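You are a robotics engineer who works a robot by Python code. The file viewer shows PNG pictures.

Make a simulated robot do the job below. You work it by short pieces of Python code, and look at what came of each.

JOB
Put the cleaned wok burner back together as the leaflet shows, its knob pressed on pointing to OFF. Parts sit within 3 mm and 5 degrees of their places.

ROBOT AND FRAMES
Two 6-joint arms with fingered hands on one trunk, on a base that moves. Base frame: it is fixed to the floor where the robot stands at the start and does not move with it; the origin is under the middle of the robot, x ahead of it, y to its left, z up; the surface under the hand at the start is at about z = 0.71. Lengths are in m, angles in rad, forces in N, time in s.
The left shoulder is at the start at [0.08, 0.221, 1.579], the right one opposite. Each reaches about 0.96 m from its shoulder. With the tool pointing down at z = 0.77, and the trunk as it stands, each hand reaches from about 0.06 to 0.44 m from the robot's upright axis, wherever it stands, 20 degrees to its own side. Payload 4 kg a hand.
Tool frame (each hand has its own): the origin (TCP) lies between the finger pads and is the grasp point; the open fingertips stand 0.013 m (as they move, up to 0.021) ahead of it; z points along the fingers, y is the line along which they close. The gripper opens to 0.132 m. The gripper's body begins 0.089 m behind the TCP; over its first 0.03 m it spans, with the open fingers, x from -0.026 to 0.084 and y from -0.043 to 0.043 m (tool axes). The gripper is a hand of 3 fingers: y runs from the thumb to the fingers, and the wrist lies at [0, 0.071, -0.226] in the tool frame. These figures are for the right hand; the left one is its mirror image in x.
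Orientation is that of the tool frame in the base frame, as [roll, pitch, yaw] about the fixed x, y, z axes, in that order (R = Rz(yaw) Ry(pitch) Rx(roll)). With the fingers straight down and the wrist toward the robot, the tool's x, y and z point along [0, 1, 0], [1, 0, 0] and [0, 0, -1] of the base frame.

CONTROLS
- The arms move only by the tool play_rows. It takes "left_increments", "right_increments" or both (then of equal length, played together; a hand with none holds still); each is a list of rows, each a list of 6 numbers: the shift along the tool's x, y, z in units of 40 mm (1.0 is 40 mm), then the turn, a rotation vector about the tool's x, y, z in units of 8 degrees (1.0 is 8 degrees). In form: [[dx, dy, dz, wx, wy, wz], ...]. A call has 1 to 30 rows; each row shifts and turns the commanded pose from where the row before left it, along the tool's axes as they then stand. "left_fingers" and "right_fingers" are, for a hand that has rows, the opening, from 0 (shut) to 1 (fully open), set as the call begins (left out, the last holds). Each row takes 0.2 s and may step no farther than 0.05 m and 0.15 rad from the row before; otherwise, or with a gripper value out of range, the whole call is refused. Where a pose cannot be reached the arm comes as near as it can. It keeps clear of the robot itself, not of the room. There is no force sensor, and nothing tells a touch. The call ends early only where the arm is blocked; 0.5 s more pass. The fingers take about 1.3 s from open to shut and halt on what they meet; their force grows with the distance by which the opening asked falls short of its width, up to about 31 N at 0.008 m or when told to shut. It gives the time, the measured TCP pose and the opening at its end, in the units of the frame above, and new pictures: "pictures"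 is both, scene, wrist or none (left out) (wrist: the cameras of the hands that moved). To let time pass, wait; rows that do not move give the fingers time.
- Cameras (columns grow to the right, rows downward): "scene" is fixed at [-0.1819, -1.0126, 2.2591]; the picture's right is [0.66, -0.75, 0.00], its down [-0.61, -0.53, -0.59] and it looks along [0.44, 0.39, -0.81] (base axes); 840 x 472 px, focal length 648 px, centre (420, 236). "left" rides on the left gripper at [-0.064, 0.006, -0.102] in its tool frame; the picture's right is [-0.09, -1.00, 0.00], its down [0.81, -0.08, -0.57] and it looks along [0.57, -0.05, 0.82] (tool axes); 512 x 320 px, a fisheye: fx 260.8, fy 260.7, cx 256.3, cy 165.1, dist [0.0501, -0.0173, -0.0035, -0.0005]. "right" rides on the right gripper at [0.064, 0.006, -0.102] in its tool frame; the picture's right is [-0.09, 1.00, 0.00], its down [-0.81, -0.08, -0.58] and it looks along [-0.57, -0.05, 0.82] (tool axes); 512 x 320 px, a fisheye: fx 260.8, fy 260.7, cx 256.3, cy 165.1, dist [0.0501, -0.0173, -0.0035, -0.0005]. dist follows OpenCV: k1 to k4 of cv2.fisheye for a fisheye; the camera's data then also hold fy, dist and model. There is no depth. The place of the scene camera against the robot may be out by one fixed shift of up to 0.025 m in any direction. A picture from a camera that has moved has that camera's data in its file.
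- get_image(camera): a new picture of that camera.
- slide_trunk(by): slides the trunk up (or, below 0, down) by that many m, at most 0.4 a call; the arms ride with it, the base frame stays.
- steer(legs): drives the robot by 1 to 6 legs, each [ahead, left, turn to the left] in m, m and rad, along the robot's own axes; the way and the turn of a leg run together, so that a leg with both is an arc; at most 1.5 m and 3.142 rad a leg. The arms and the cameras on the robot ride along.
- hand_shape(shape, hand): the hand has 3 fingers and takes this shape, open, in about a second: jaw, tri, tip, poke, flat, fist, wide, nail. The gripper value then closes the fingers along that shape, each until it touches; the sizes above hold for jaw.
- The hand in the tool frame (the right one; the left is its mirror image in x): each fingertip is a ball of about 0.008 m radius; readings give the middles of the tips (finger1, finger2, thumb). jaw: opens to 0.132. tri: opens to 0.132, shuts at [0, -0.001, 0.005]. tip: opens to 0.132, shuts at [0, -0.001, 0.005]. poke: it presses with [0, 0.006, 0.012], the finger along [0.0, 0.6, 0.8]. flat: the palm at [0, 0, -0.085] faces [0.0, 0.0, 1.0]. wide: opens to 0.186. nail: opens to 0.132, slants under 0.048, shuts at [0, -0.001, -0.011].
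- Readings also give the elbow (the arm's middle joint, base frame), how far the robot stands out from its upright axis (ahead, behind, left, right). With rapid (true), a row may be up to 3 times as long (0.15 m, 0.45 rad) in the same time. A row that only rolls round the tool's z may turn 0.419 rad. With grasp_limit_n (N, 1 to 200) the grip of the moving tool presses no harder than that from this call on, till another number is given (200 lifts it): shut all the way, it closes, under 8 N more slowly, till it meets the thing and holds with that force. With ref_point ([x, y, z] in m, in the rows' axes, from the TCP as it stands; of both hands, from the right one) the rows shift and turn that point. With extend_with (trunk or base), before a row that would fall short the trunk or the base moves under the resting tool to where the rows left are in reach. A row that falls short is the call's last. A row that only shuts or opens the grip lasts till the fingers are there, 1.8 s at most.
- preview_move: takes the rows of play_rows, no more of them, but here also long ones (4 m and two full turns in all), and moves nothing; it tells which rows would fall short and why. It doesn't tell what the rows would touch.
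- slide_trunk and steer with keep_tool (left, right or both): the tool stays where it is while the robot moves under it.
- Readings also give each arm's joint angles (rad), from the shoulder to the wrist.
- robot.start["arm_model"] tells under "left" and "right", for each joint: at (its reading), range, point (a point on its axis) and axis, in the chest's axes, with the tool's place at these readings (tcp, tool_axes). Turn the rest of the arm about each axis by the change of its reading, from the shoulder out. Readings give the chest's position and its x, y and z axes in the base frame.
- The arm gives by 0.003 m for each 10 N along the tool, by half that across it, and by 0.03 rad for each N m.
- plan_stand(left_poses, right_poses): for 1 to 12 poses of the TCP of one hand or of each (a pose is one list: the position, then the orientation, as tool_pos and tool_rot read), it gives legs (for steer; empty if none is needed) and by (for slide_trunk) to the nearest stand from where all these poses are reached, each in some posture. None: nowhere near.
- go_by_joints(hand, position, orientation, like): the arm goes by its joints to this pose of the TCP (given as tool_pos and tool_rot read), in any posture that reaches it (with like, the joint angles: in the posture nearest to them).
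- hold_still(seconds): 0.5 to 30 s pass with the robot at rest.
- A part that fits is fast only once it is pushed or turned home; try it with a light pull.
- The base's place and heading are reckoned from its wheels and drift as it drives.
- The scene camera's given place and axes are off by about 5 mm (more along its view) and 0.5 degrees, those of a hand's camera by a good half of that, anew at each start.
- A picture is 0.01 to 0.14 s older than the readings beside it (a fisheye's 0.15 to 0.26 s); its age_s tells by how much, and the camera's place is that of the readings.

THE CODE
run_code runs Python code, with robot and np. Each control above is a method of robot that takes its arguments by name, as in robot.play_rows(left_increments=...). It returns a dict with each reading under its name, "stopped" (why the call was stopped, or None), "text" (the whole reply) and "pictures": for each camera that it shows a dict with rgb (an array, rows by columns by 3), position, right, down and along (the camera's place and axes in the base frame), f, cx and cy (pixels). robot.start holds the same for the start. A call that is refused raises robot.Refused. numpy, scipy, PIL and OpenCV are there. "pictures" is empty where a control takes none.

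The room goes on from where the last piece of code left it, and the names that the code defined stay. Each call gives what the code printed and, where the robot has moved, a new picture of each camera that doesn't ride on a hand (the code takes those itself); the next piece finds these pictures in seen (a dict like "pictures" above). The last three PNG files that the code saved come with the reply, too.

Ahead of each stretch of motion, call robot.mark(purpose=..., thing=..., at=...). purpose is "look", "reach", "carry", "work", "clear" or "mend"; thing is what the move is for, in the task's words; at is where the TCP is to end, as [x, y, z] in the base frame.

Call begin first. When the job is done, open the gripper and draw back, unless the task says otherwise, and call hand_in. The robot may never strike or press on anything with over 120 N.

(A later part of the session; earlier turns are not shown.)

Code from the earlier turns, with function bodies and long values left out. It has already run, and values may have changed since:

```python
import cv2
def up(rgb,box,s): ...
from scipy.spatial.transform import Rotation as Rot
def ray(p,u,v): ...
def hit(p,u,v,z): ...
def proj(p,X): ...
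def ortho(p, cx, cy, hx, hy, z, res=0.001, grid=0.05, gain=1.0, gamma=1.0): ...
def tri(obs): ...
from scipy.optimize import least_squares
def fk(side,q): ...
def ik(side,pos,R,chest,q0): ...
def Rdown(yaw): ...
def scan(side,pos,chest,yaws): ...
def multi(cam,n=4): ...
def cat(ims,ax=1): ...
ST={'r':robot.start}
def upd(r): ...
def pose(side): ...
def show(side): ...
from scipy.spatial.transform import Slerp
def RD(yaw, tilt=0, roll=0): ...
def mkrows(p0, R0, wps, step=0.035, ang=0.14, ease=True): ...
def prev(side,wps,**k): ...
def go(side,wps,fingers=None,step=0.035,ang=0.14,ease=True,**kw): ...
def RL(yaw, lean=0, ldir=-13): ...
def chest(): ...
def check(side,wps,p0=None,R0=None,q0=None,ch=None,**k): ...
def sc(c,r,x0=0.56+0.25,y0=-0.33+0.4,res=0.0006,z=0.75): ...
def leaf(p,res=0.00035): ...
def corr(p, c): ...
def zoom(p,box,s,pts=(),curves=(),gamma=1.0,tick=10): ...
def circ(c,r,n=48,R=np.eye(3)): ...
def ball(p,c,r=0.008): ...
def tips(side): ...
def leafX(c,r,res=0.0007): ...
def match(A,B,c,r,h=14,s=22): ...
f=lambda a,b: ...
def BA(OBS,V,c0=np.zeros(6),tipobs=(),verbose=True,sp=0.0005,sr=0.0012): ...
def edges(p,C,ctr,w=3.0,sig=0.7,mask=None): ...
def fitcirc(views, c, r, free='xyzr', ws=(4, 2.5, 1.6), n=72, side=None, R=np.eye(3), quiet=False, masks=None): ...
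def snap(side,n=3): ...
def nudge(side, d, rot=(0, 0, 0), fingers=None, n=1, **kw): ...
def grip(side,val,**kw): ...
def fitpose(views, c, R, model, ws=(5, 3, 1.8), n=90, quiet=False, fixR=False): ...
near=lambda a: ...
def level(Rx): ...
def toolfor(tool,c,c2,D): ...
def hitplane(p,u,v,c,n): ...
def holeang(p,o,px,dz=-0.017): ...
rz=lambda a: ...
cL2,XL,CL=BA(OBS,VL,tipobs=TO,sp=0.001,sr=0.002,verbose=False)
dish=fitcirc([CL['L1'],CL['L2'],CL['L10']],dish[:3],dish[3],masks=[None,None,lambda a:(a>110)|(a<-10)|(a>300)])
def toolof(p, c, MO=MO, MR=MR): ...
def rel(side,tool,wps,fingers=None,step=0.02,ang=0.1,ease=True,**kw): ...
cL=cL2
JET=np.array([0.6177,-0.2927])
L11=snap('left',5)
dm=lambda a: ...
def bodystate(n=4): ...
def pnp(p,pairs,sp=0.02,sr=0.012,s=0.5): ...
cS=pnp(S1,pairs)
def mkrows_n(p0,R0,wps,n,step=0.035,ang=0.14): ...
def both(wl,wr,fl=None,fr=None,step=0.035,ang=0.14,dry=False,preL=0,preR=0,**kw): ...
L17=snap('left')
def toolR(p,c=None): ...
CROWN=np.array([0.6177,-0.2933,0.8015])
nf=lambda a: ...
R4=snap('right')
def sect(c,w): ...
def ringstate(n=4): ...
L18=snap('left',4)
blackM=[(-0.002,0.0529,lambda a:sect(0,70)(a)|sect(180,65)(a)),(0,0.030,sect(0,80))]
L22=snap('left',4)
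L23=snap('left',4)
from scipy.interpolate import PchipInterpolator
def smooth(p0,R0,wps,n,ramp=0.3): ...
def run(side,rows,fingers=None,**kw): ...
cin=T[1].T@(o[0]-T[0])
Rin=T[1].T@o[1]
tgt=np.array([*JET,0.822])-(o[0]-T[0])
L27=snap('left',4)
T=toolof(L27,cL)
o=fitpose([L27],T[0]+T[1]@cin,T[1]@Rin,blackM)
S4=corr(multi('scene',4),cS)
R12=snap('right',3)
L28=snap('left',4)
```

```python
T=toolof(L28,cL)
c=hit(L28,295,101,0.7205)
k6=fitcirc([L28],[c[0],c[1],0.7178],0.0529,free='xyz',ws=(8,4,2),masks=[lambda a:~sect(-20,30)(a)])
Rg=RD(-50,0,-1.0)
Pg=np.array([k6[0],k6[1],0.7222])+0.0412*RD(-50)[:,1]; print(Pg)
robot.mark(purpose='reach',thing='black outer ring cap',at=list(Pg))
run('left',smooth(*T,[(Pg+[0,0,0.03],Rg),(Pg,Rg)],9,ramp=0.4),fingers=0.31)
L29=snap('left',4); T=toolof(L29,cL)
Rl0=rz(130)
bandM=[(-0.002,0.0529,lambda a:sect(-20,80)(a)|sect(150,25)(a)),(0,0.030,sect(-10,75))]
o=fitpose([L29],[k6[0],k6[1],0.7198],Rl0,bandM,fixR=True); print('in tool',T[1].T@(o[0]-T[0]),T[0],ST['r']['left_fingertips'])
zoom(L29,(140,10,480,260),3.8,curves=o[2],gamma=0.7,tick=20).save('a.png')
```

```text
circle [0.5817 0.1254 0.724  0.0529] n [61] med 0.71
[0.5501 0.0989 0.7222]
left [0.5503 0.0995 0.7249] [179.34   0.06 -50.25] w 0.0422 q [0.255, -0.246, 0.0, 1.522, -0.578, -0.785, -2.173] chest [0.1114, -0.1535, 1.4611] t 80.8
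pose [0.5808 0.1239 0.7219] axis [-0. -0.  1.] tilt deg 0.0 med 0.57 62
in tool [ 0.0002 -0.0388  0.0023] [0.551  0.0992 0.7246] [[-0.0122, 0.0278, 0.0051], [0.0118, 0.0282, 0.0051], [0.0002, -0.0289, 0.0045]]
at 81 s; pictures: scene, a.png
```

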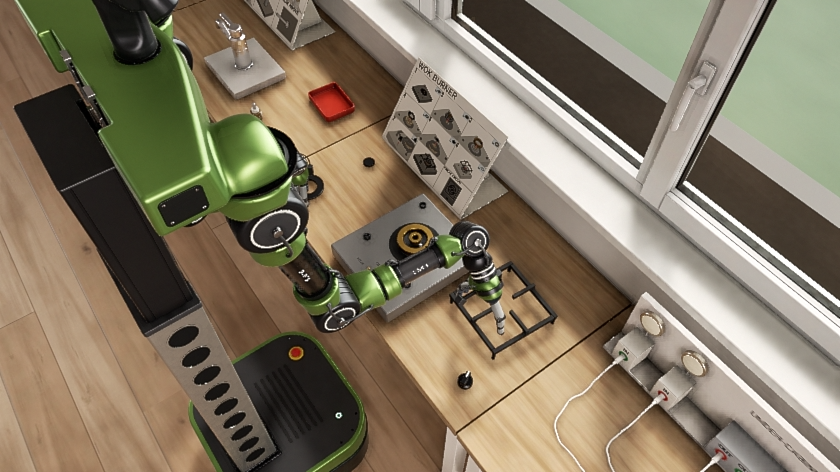

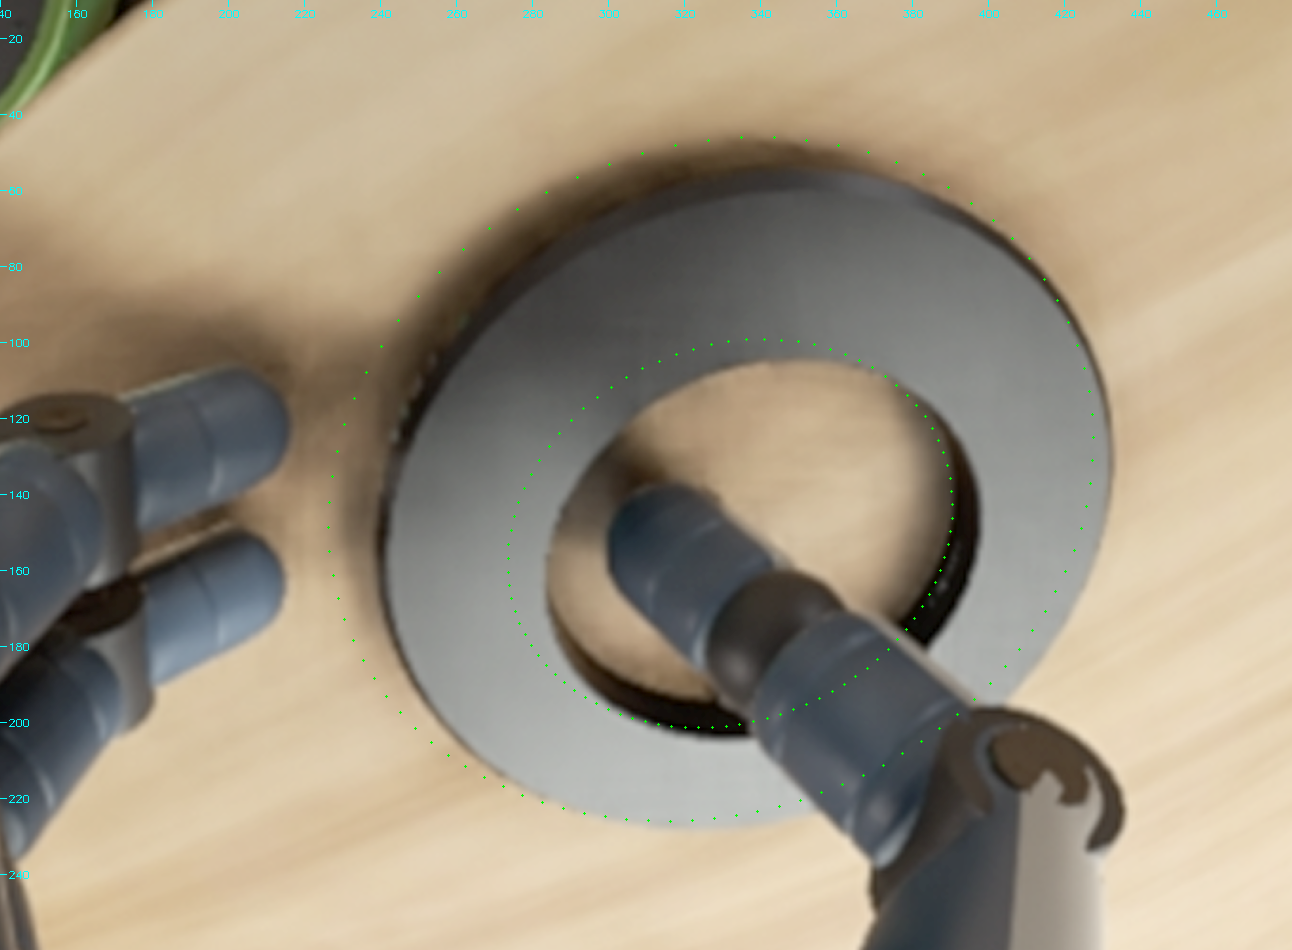

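```python
def circ_from_px(p,px,r,z0):
    def res(x): return [np.hypot(*(hit(p,u,v,x[2])[:2]-x[:2]))-r for u,v in px]
    H=np.mean([hit(p,u,v,z0) for u,v in px],0); return least_squares(res,H).x
c=circ_from_px(L29,[(283.5,165),(397.5,148),(355,104.5),(328,204.5),(310,116),(383,179)],0.030,0.72); print(c)
o=fitpose([L29],c,Rl0,bandM,fixR=True,ws=(4,2.5,1.6)); print('in tool',T[1].T@(o[0]-T[0]))
zoom(L29,(140,10,480,260),3.8,curves=o[2],gamma=0.7,tick=20).save('a.png')
```

```text
[0.5855 0.1256 0.7218]
pose [0.586  0.1259 0.7218] axis [-0.  0.  1.] tilt deg 0.0 med 0.35 91
in tool [ 0.002  -0.0441  0.0024]
at 81 s; pictures: a.png
```

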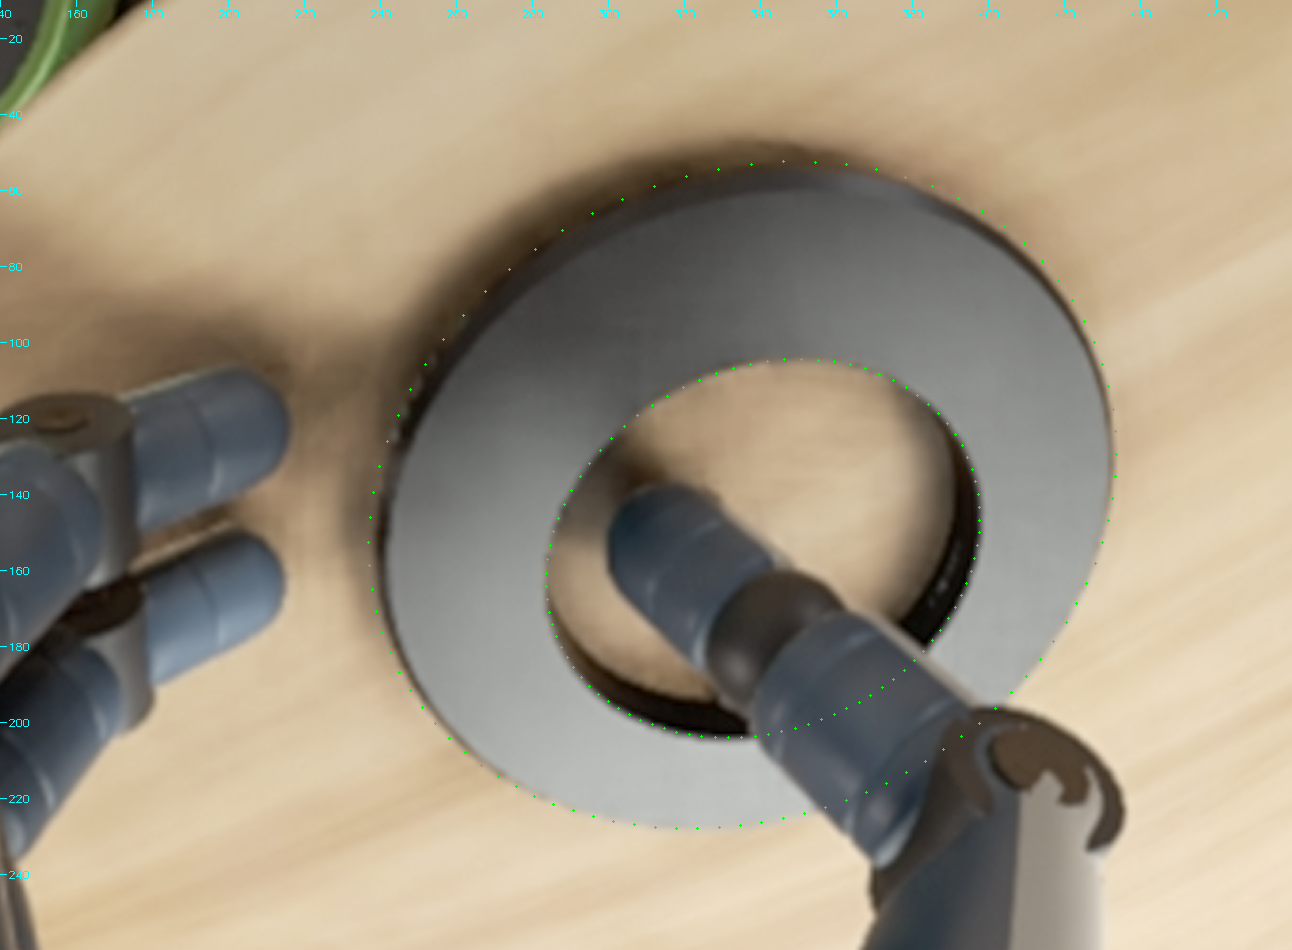

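```python
res_=[]
for q,c0,ang in [(L17,[0.5684,0.1474],140),(L18,[0.5686,0.1475],140),(L22,[0.5819,0.1603],140),(L23,[0.5804,0.1605],140),(L29,[0.586,0.1259],130)]:
    mo=(lambda a:sect(ang-20,80)(a)|sect(ang+150,25)(a)) if q is L29 else (lambda a:sect(ang,70)(a)|sect(ang+180,70)(a))
    mi=(lambda a:sect(ang-10,75)(a)|sect(ang+140,25)(a)) if q is L29 else (lambda a:sect(ang,75)(a))
    a=fitcirc([q],[*c0,0.718],0.0529,free='xyz',masks=[mo],quiet=True,n=144,ws=(3,2,1.5))
    Tq=toolof(q,cL)
    bb_=fitcirc([q],[a[0],a[1],a[2]+0.003],0.030,free='zr',masks=[mi],quiet=True,n=144,ws=(3,2,1.5))
    print('outer',a[:3],'inner dz,r',round(bb_[2]-a[2],4),round(bb_[3],4),'outer in tool',Tq[1].T@(a[:3]-Tq[0]),'tcp z',round(Tq[0][2],4))
```

```text
outer [0.5688 0.1471 0.7187] inner dz,r 0.0015 0.0305 outer in tool [ 0.0025 -0.0007  0.0814] tcp z 0.8001
outer [0.5692 0.1471 0.7183] inner dz,r 0.0016 0.0306 outer in tool [0.0019 0.001  0.0075] tcp z 0.7258
outer [0.5821 0.1601 0.7176] inner dz,r 0.0018 0.0306 outer in tool [-0.0001  0.0001  0.006 ] tcp z 0.7236
outer [0.5807 0.1604 0.7179] inner dz,r 0.0019 0.0306 outer in tool [-0.0003  0.0003  0.0039] tcp z 0.7219
outer [0.5871 0.1255 0.7191] inner dz,r 0.0016 0.0305 outer in tool [ 0.003  -0.0446  0.0051] tcp z 0.7246
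at 81 s; pictures: none, as the robot has not moved
```

```python
bandM=[(-0.0017,0.0529,lambda a:sect(-20,80)(a)|sect(150,25)(a)),(0,0.0306,lambda a:sect(-10,75)(a)|sect(135,25)(a))]
R=T[1]; R2_=R@Rot.from_euler('x',-1.2,degrees=True).as_matrix()
p2=T[0]+R@np.array([0.0027,-0.0032,0]); p2[2]=T[0][2]
rel('left',T,[(p2,R2_),(p2+[0,0,-0.003],R2_)],step=0.0022,ease=False)
upd(robot.play_rows(left_increments=[[0.]*6]*6,left_fingers=0.0,grasp_limit_n=18)); show('left'); print(ST['r']['left_fingertips'])
L30=snap('left',4); T=toolof(L30,cL)
o=fitpose([L30],T[0]+T[1]@np.array([0,-0.0415,0.001]),Rl0,bandM,ws=(7,4,2.5,1.6)); cin=T[1].T@(o[0]-T[0]); Rin=T[1].T@o[1]; print('in tool',cin)
zoom(L30,(140,10,480,260),3.8,curves=o[2],gamma=0.7,tick=20).save('a.png')
```

```text
left [0.5557 0.1003 0.724 ] [178.65   0.06 -49.96] w 0.0401 q [0.26, -0.227, 0.0, 1.508, -0.56, -0.798, -2.19] chest [0.1111, -0.1539, 1.46] t 82.2
  asked [ 4.2 -0.  -3. ] read [ 5.4  0.8 -0.9]
left [0.5577 0.0998 0.7227] [178.25  -0.11 -50.36] w 0.0231 q [0.265, -0.222, 0.0, 1.501, -0.546, -0.794, -2.204] chest [0.1122, -0.1533, 1.4586] t 84.7
[[-0.0119, 0.0133, 0.003], [0.0118, 0.0127, 0.004], [0.0, -0.0186, 0.002]]
pose [0.5901 0.1271 0.7205] axis [ 0.0021 -0.0011  1.    ] tilt deg 0.13 med 0.21 101
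in tool [-0.0005 -0.0436  0.0012]
at 85 s; pictures: scene, a.png
```

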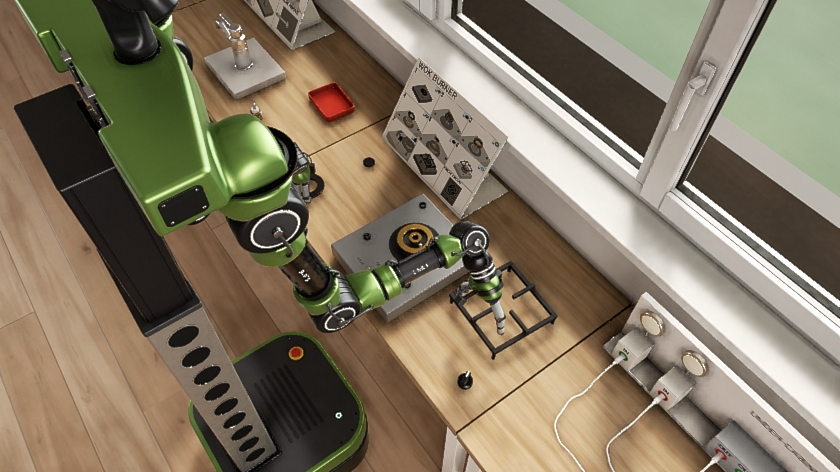

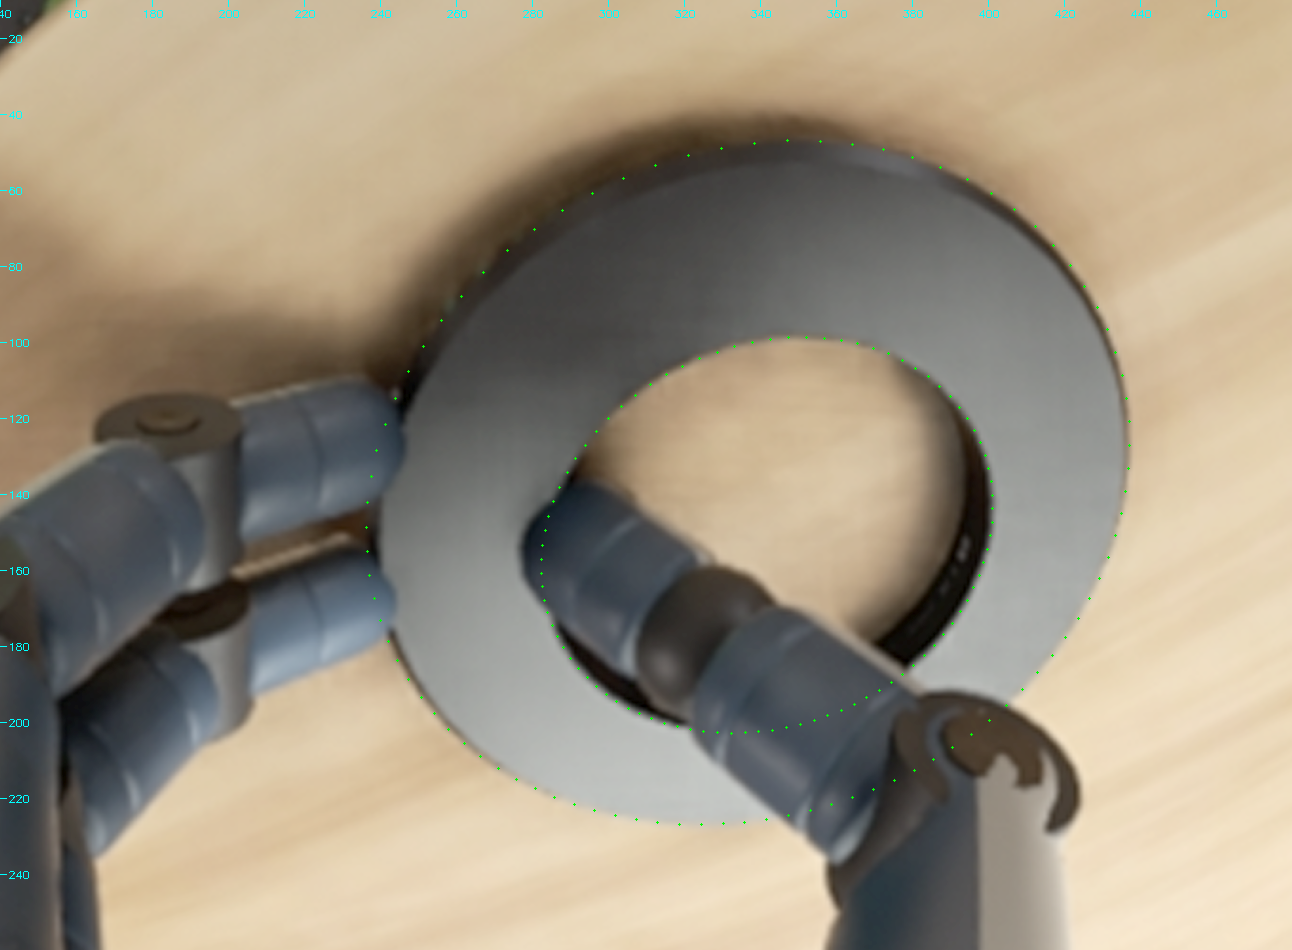

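```python
robot.mark(purpose='carry',thing='black outer ring cap',at=[0.585,-0.321,0.806])
nudge('left',[0,0,0.022],n=4); print(ST['r']['left_fingertips'])
L31=snap('left',4); T=toolof(L31,cL)
o=fitpose([L31],T[0]+T[1]@cin,T[1]@Rin,bandM,ws=(10,7,4,2.5,1.6)); print('in tool',T[1].T@(o[0]-T[0]))
zoom(L31,(140,10,480,260),3.8,curves=o[2],gamma=0.7,tick=20).save('a.png')
```

```text
left [0.5534 0.0972 0.7407] [177.56  -0.06 -50.25] w 0.0159 q [0.267, -0.244, 0.0, 1.58, -0.508, -0.85, -2.253] chest [0.112, -0.1528, 1.4591] t 86.1
  moved mm [-4.3 -2.6 18. ]
[[-0.0125, 0.0089, 0.0029], [0.0126, 0.0087, 0.0026], [-0.0008, -0.0143, 0.0014]]
pose [0.587  0.1275 0.7264] axis [0.104  0.0751 0.9917] tilt deg 7.37 med 0.19 99
in tool [ 0.0007 -0.0448  0.0127]
at 86 s; pictures: scene, a.png
```

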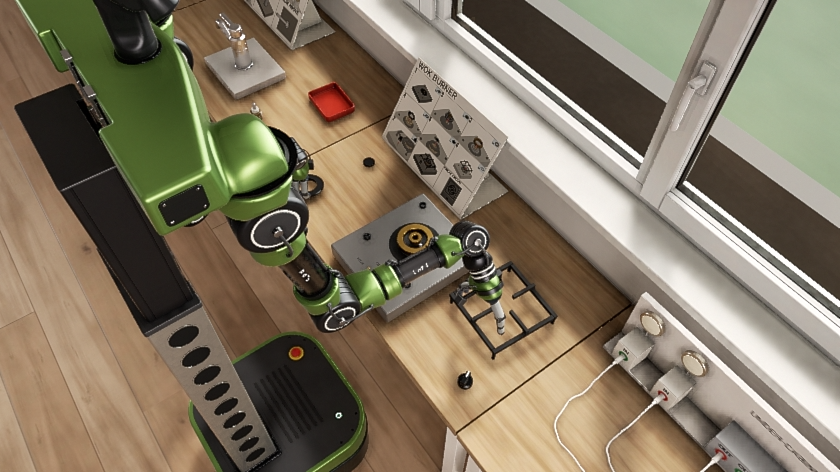

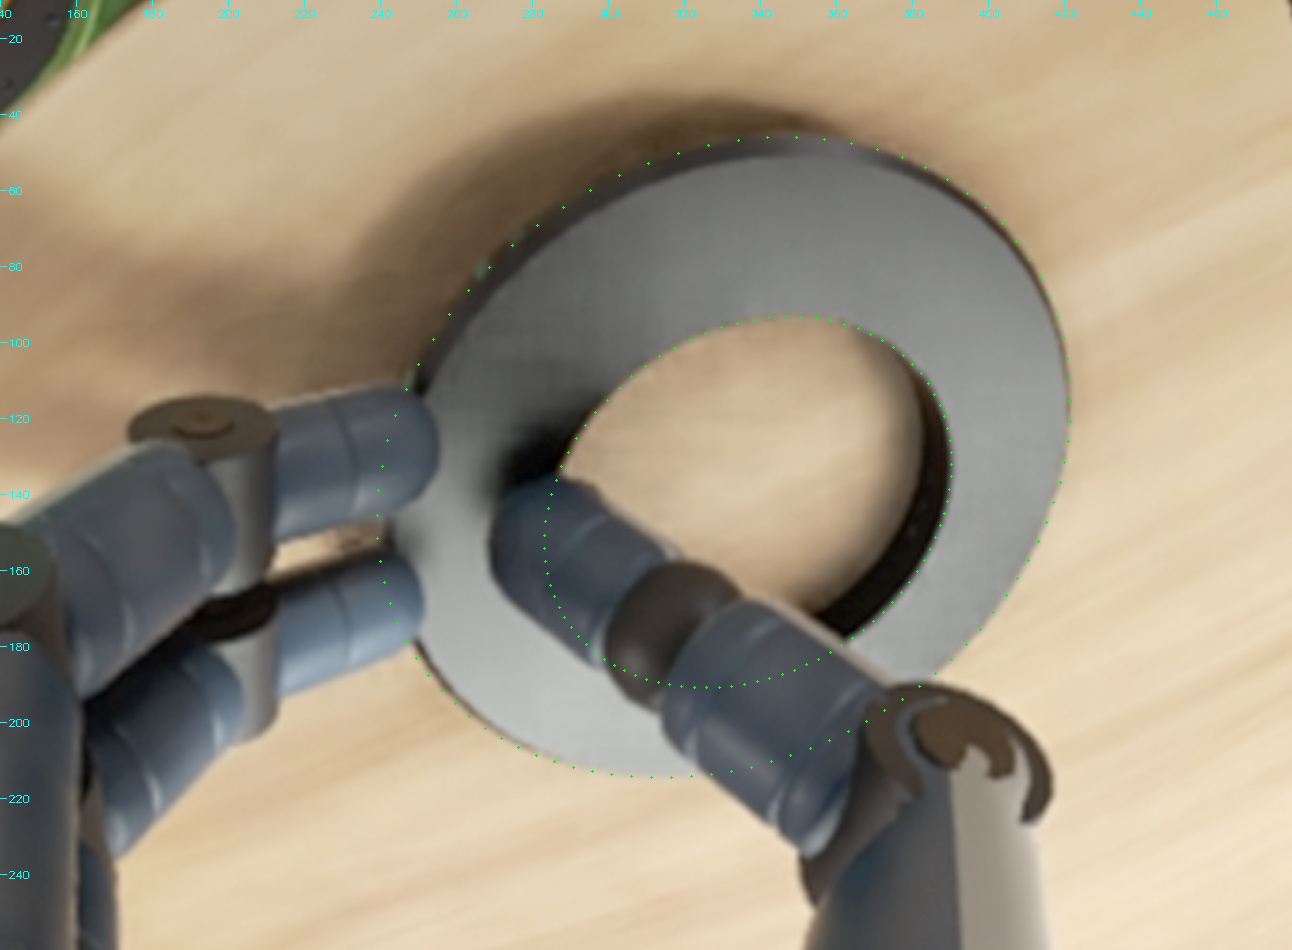

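```python
robot.mark(purpose='mend',thing='black outer ring cap',at=[0.587,0.1275,0.722])
nudge('left',[0,0,-0.0085],n=3)
grip('left',0.27)
L32=snap('left',3); T=toolof(L32,cL)
o=fitpose([L32],[0.587,0.1275,0.7203],Rl0,bandM,ws=(10,7,4,2.5,1.6)); print('in tool',T[1].T@(o[0]-T[0]),T[0])
zoom(L32,(140,10,480,260),3.,curves=o[2],gamma=0.7,tick=20).save('a.png')
```

```text
left [0.5551 0.0985 0.7326] [177.67   0.   -50.19] w 0.0082 q [0.267, -0.236, 0.0, 1.546, -0.52, -0.827, -2.236] chest [0.1119, -0.1529, 1.4592] t 87.4
  moved mm [ 1.7  1.3 -8.1]
left [0.5551 0.0985 0.7327] [177.67   0.   -50.19] w 0.0367 q [0.267, -0.236, 0.0, 1.546, -0.52, -0.827, -2.236] chest [0.1117, -0.153, 1.4591] t 88.4
  tips [[-0.0123, 0.0267, 0.0046], [0.0121, 0.0253, 0.0047], [0.0003, -0.0268, 0.0039]]
pose [0.5866 0.1244 0.7215] axis [-0.0036 -0.0006  1.    ] tilt deg 0.21 med 0.19 103
in tool [ 0.001  -0.0414  0.0104] [0.5545 0.099  0.7334]
at 88 s; pictures: scene, a.png
```

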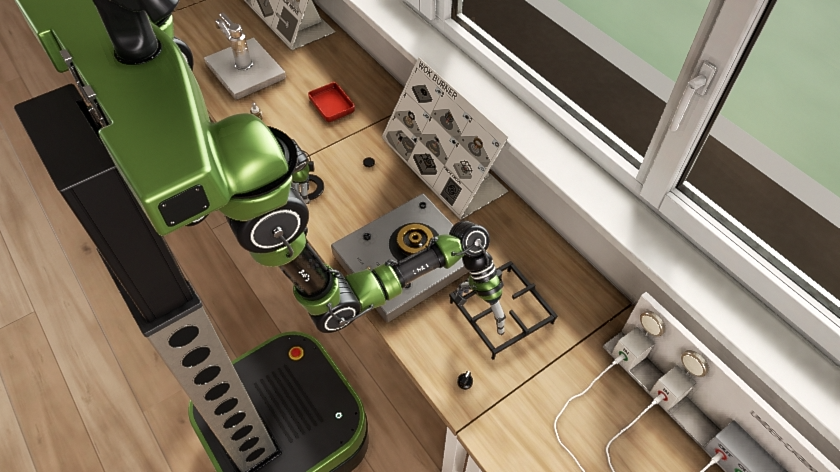

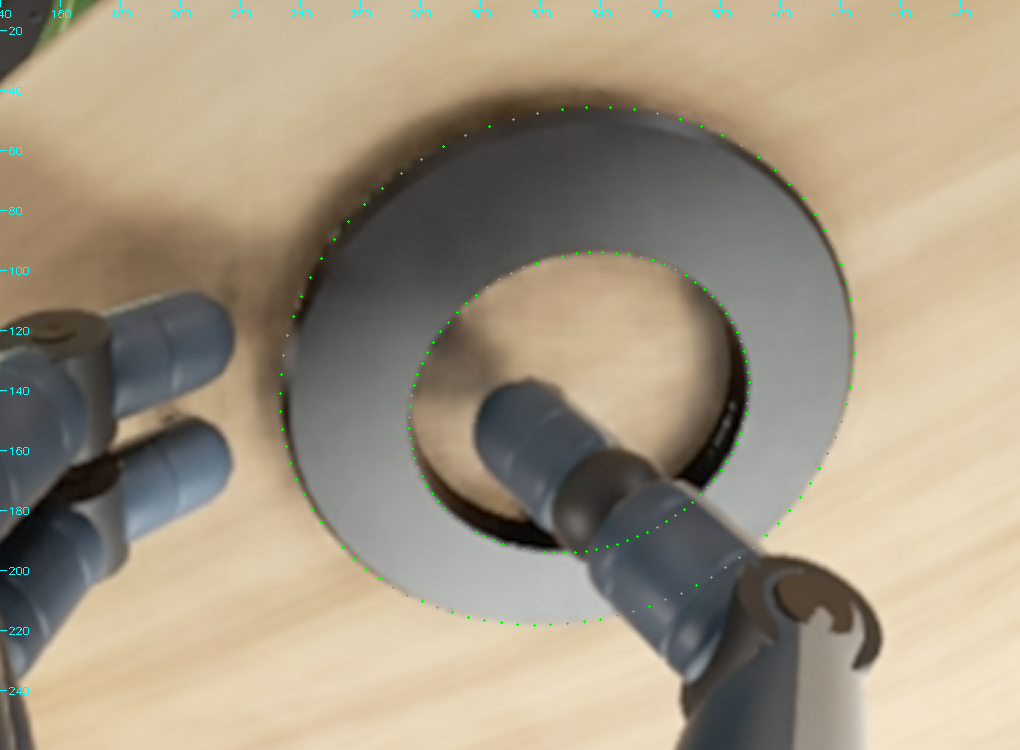

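```python
Rg=RD(-50,0,-1.1)
Pg=np.array([o[0][0],o[0][1],o[0][2]+0.0008])
robot.mark(purpose='reach',thing='black outer ring cap',at=list(Pg))
run('left',smooth(*T,[(T[0]+[0.002,0.002,0.011],T[1]),(Pg+[0,0,0.02],Rg),(Pg,Rg)],11,ramp=0.3),fingers=0.875)
blackM=[(-0.0017,0.0529,lambda a:sect(0,70)(a)|sect(180,65)(a)),(0,0.0306,sect(0,80))]
def ringL(c=None,n=4,**k):
    q=snap('left',n); T=toolof(q,cL); o=fitpose([q],T[0]+T[1]@(np.array([0,0,0.002]) if c is None else c),Rl0,blackM,ws=(7,4,2.5,1.6),**k)
    c=T[1].T@(o[0]-T[0]); Rn=T[1].T@o[1]; n_=Rn[:,2]
    print('in tool',c,'top z at thumb/fingers',[round(c[2]-(n_[0]*(0-c[0])+n_[1]*(y-c[1]))/n_[2],4) for y in (-0.055,0.055)],'tips',ST['r']['left_fingertips'])
    return q,T,o
L33,T,o=ringL()
zoom(L33,(100,20,420,260),3.5,curves=o[2],gamma=0.7,tick=20).save('a.png')
```

```text
left [0.5853 0.1225 0.7223] [179.28  -0.11 -49.85] w 0.1153 q [0.335, -0.147, 0.0, 1.429, -0.529, -0.756, -2.267] chest [0.1111, -0.1536, 1.4596] t 91.0
pose [0.5862 0.1239 0.7201] axis [-0.0096 -0.0085  0.9999] tilt deg 0.74 med 0.19 109
in tool [ 0.0001 -0.0002  0.0031] top z at thumb/fingers [0.0018, 0.0045] tips [[-0.0125, 0.0653, 0.0044], [0.0125, 0.0647, 0.0053], [0.0006, -0.0675, 0.0045]]
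at 91 s; pictures: scene, a.png
```

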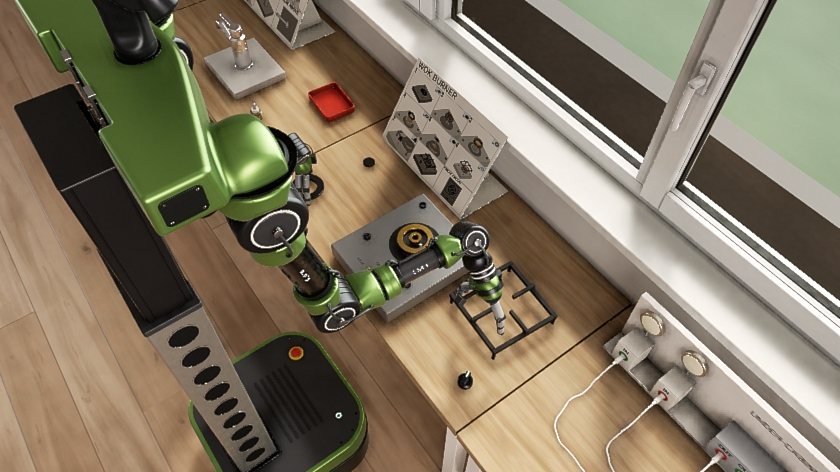

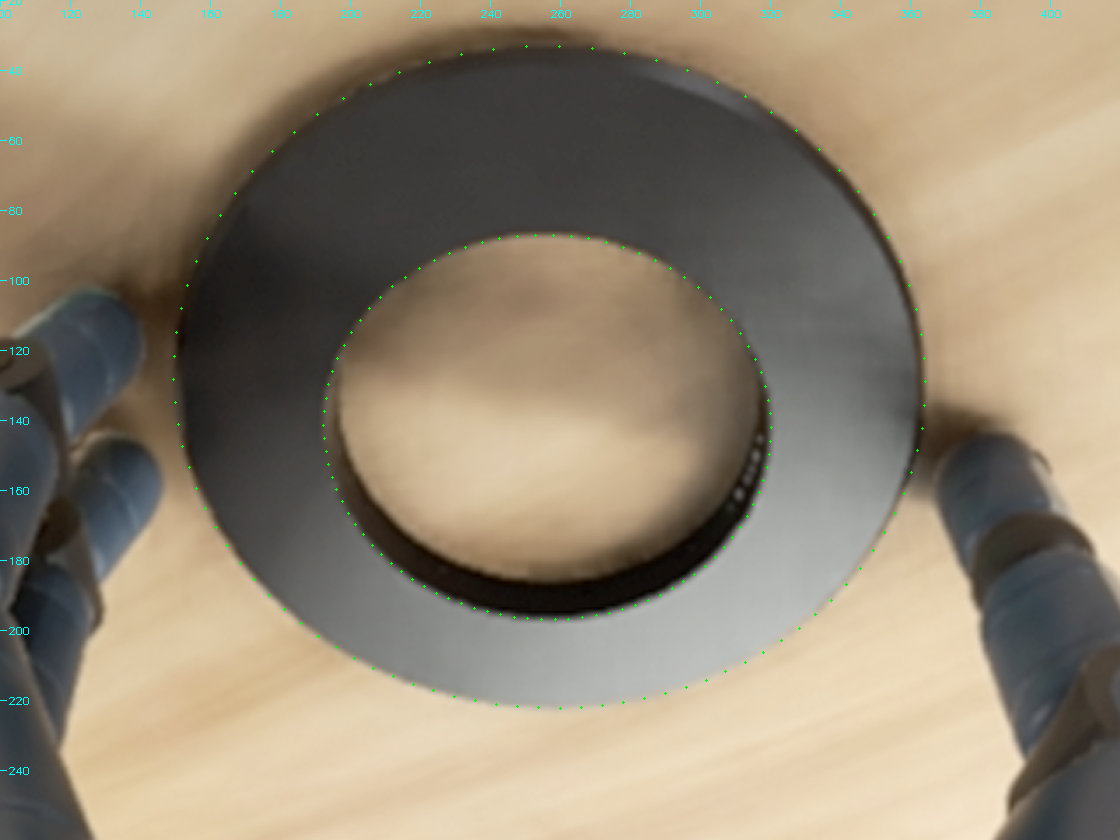

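```python
dn=list(T[1].T@np.array([0,0,-0.002])/0.04)+[0,0,0]
upd(robot.play_rows(left_increments=[[0.]*6]+[[float(x) for x in dn]]*4,left_fingers=0.78,grasp_limit_n=22)); show('left')
L34,T,o=ringL()
cat([cat([zoom(q,(110,90,180,180),5,gamma=0.7),zoom(q,(335,115,415,200),5,gamma=0.7)]) for q in (L33,L34)],0).save('a.png')
```

```text
left [0.588  0.124  0.7221] [179.28  -0.11 -49.96] w 0.0979 q [0.335, -0.138, 0.0, 1.419, -0.529, -0.752, -2.267] chest [0.11, -0.1546, 1.4591] t 92.3
pose [0.588  0.1255 0.7202] axis [-0.0041 -0.001   1.    ] tilt deg 0.24 med 0.18 109
in tool [-0.0013 -0.001   0.0033] top z at thumb/fingers [0.0024, 0.0042] tips [[-0.0129, 0.0578, 0.0052], [0.0121, 0.0562, 0.0055], [0.0001, -0.0595, 0.0037]]
at 92 s; pictures: scene, a.png
```

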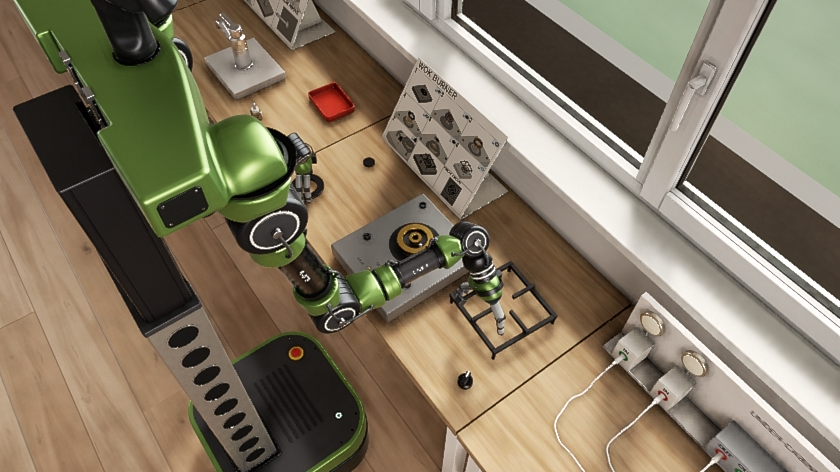

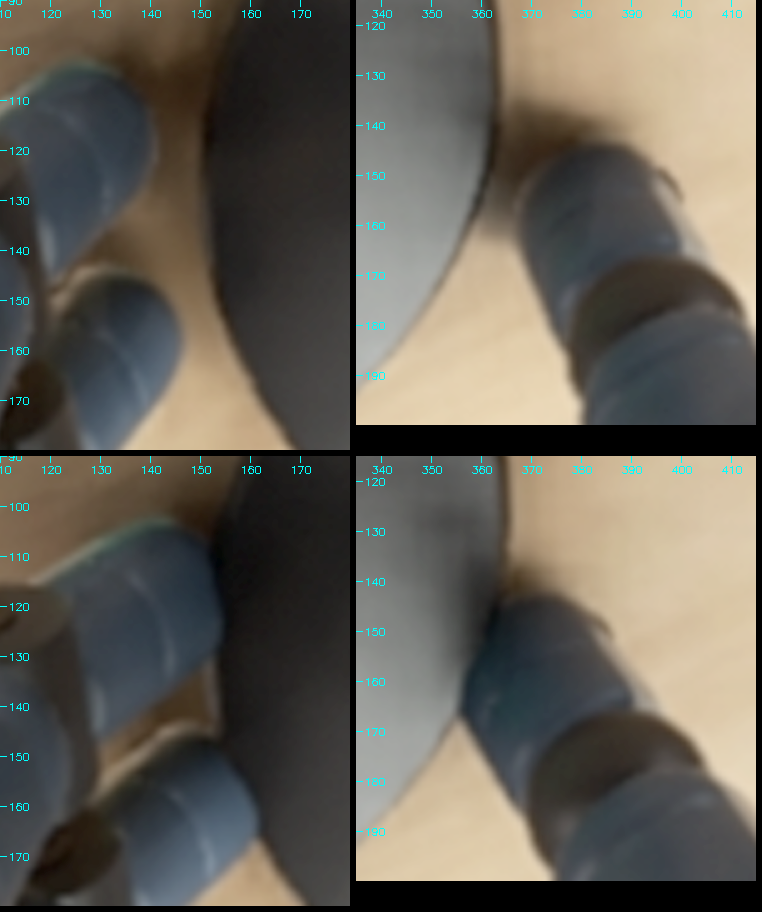

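```python
upd(robot.play_rows(left_increments=[[0.]*6]*4,left_fingers=0.0,grasp_limit_n=25)); show('left')
L35,T,o=ringL()
robot.mark(purpose='carry',thing='black outer ring cap',at=[0.618,-0.293,0.806])
nudge('left',[0,0,0.017],n=7)
L36,T,o=ringL()
cat([cat([zoom(q,(110,90,180,180),5,gamma=0.7),zoom(q,(335,115,415,200),5,gamma=0.7)]) for q in (L35,L36)],0).save('a.png')
```

```text
left [0.589  0.1243 0.7222] [179.34  -0.23 -49.96] w 0.0953 q [0.337, -0.138, 0.0, 1.421, -0.529, -0.752, -2.269] chest [0.1104, -0.1546, 1.4588] t 93.5
pose [0.5888 0.127  0.7207] axis [-0.0052 -0.0016  1.    ] tilt deg 0.31 med 0.18 109
in tool [-0.0016 -0.0006  0.003 ] top z at thumb/fingers [0.0022, 0.0039] tips [[-0.0129, 0.0578, 0.0052], [0.0121, 0.0562, 0.0055], [0.0, -0.0572, 0.0033]]
left [0.5868 0.1242 0.7277] [178.65  -0.17 -49.73] w 0.0252 q [0.337, -0.154, 0.0, 1.459, -0.508, -0.778, -2.29] chest [0.114, -0.1534, 1.4593] t 95.6
  moved mm [-2.2 -0.1  5.5]
pose [0.5866 0.123  0.7271] axis [-0.0196 -0.0034  0.9998] tilt deg 1.14 med 0.45 36
in tool [0.0006 0.0004 0.0028] top z at thumb/fingers [0.0007, 0.0049] tips [[-0.0114, 0.0105, 0.0001], [0.0123, 0.0086, -0.0003], [-0.0006, -0.0064, -0.0035]]
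at 96 s; pictures: scene, a.png
```

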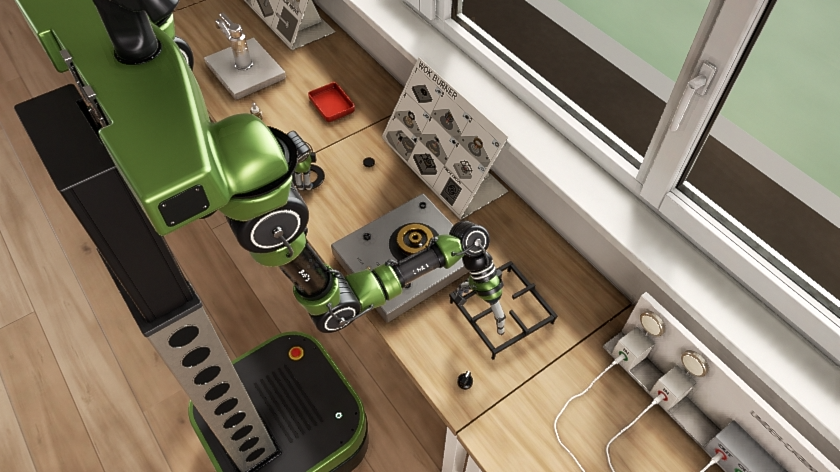

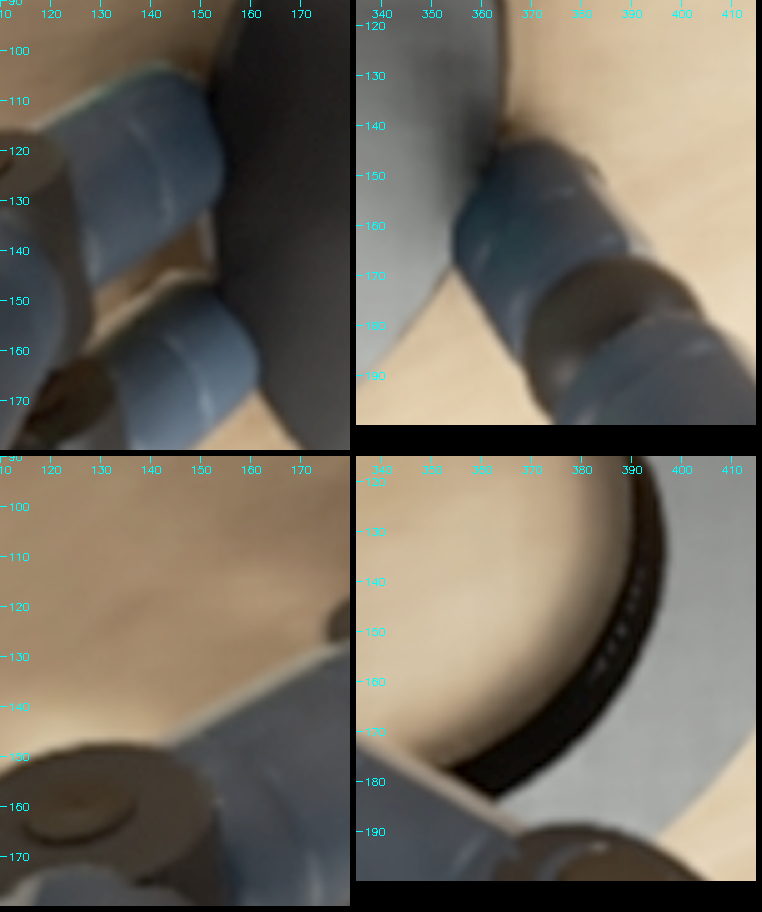

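```python
L37=snap('left',3); T=toolof(L37,cL)
zoom(L37,(0,0,512,320),2.6,gamma=0.7,tick=20).save('a.png')
def side_view(q,x,res=0.00012):
    Tq=toolof(q,cL); Y,Z=np.meshgrid(np.arange(0.095,-0.095,-res),np.arange(-0.045,0.025,res))
    X=Tq[0]+np.stack([np.full_like(Y,x),Y,Z],-1)@Tq[1].T
    uv=proj(q,X).astype(np.float32); im=cv2.remap(q['rgb'],uv[...,0],uv[...,1],cv2.INTER_CUBIC)
    return (255*(im/255.)**0.6).astype(np.uint8)
cat([zoom(R4,(340,80,512,260),4,gamma=0.6,tick=20),zoom(L35,(340,110,480,260),4,gamma=0.6,tick=20)]).save('b.png')
```

```text
at 96 s; pictures: a.png, b.png
```

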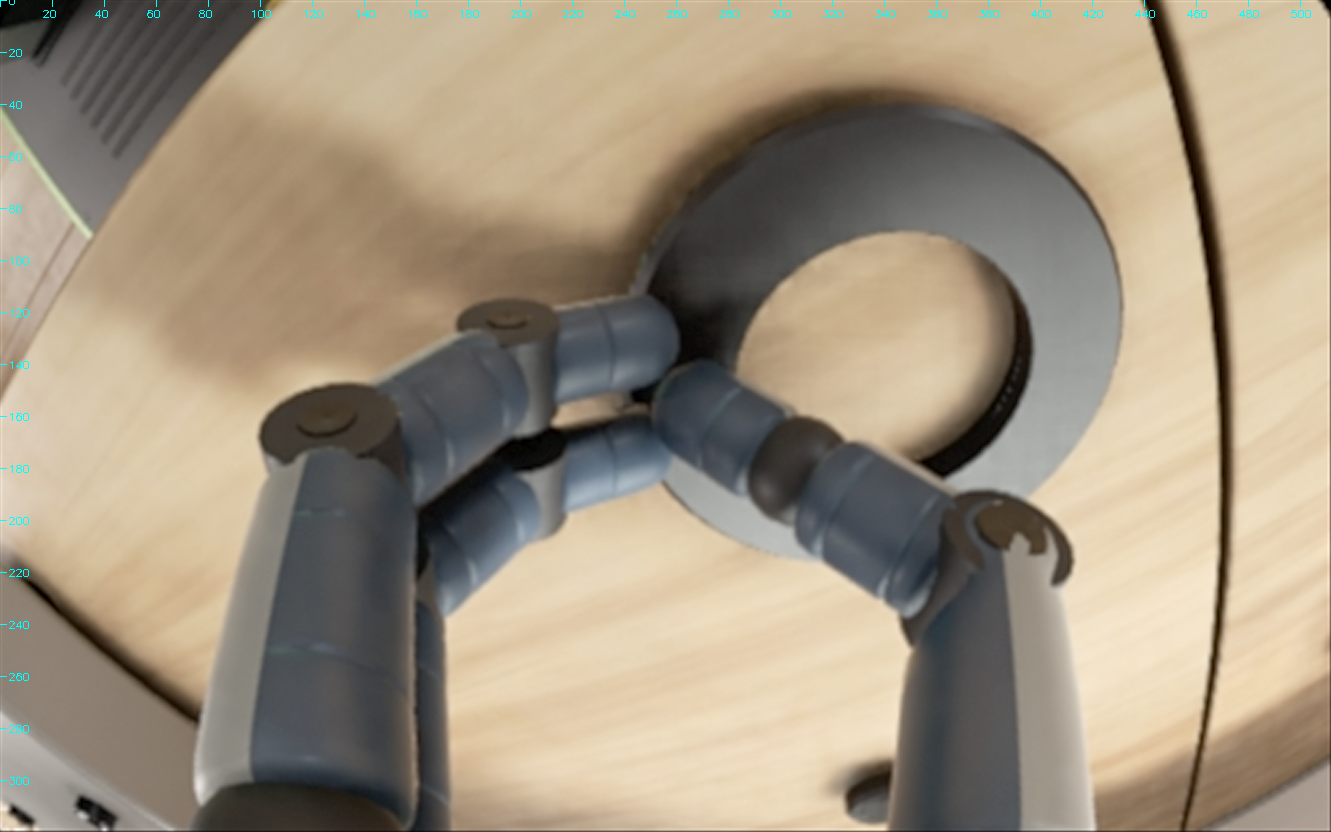

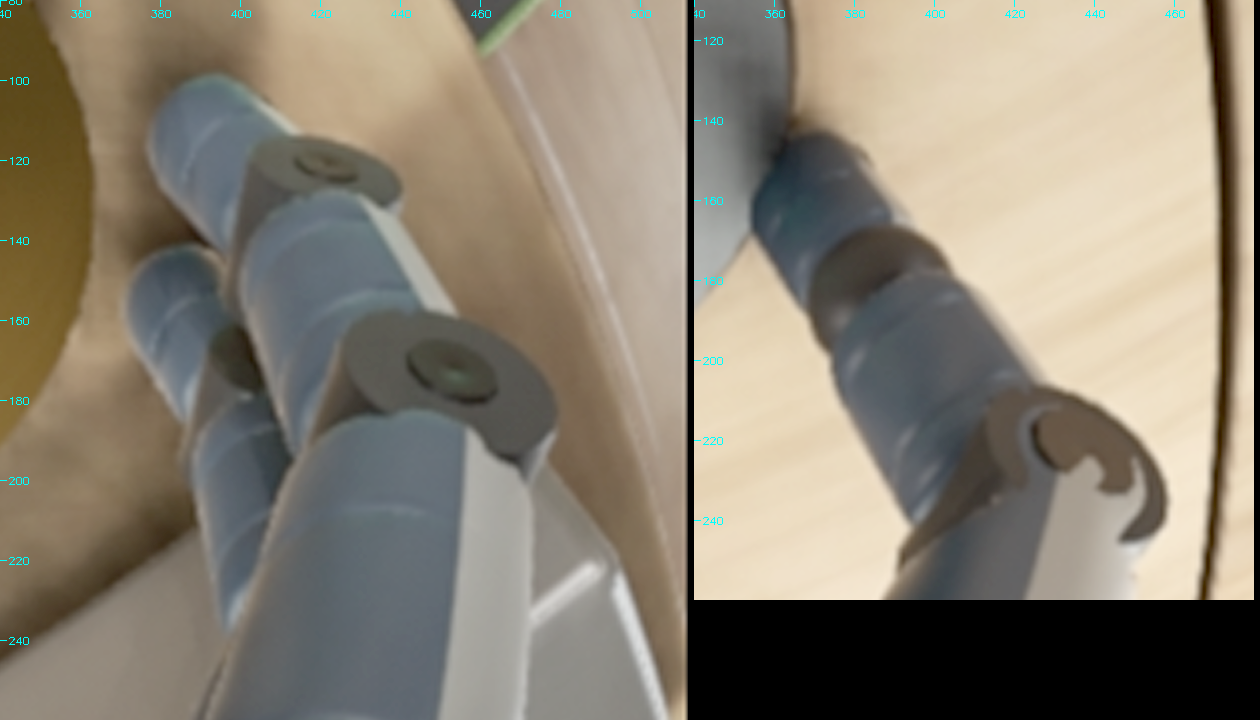

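```python
def intool(q,u,v,x,left=True):
    Tq=toolof(q,cL) if left else toolR(q); d=Tq[1].T@ray(q,u,v); o_=Tq[1].T@(q['position']-Tq[0]); return o_+d*(x-o_[0])/d[0]
for n,q,dip,pip,tip in [('0.132',L17,(228/2.5,307/2.5),(178/2.5,428/2.5),(0.074,0.005)),('0.083',CL['L3'],(292/2.5,308/2.5),(180/2.5,428/2.5),(0.049,0.005)),('0.046',L28,(386/2.6,311/2.6),(240/2.6,431/2.6),(0.030,0.005)),('0.027',L11,(440/2.6,313/2.6),(287/2.6,425/2.6),(0.0207,0.005)),('0',L27,(538/2.6,320/2.6),(370/2.6,418/2.6),(0.004,0.005))]:
    for x in (-0.021,):
        D_=intool(q,*dip,x); P_=intool(q,*pip,x-0.001); v=np.array(tip)-D_[1:]
        print(n,'DIP',D_[1:],'PIP',P_[1:],'distal len',np.hypot(*v).round(4),'slant',np.degrees(np.arctan2(-v[0],v[1])).round(0),'mid len',np.hypot(*(D_-P_)[1:]).round(4),'mid slant',np.degrees(np.arctan2(-(D_-P_)[1],(D_-P_)[2])).round(0))
cat([zoom(L27,(170,95,320,200),6,gamma=0.6),zoom(L28,(280,120,380,200),5,gamma=0.6)]).save('a.png')
```

```text
0.132 DIP [ 0.0668 -0.0195] PIP [ 0.0552 -0.0512] distal len 0.0255 slant -16.0 mid len 0.0338 mid slant -20.0
0.083 DIP [ 0.0551 -0.0191] PIP [ 0.0549 -0.0512] distal len 0.0248 slant 14.0 mid len 0.0321 mid slant -0.0
0.046 DIP [ 0.0433 -0.015 ] PIP [ 0.0495 -0.0478] distal len 0.024 slant 34.0 mid len 0.0334 mid slant 11.0
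0.027 DIP [ 0.0349 -0.0148] PIP [ 0.0442 -0.046 ] distal len 0.0243 slant 36.0 mid len 0.0326 mid slant 17.0
0 DIP [ 0.0201 -0.0152] PIP [ 0.0348 -0.0434] distal len 0.0258 slant 39.0 mid len 0.0318 mid slant 27.0
at 96 s; pictures: a.png
```

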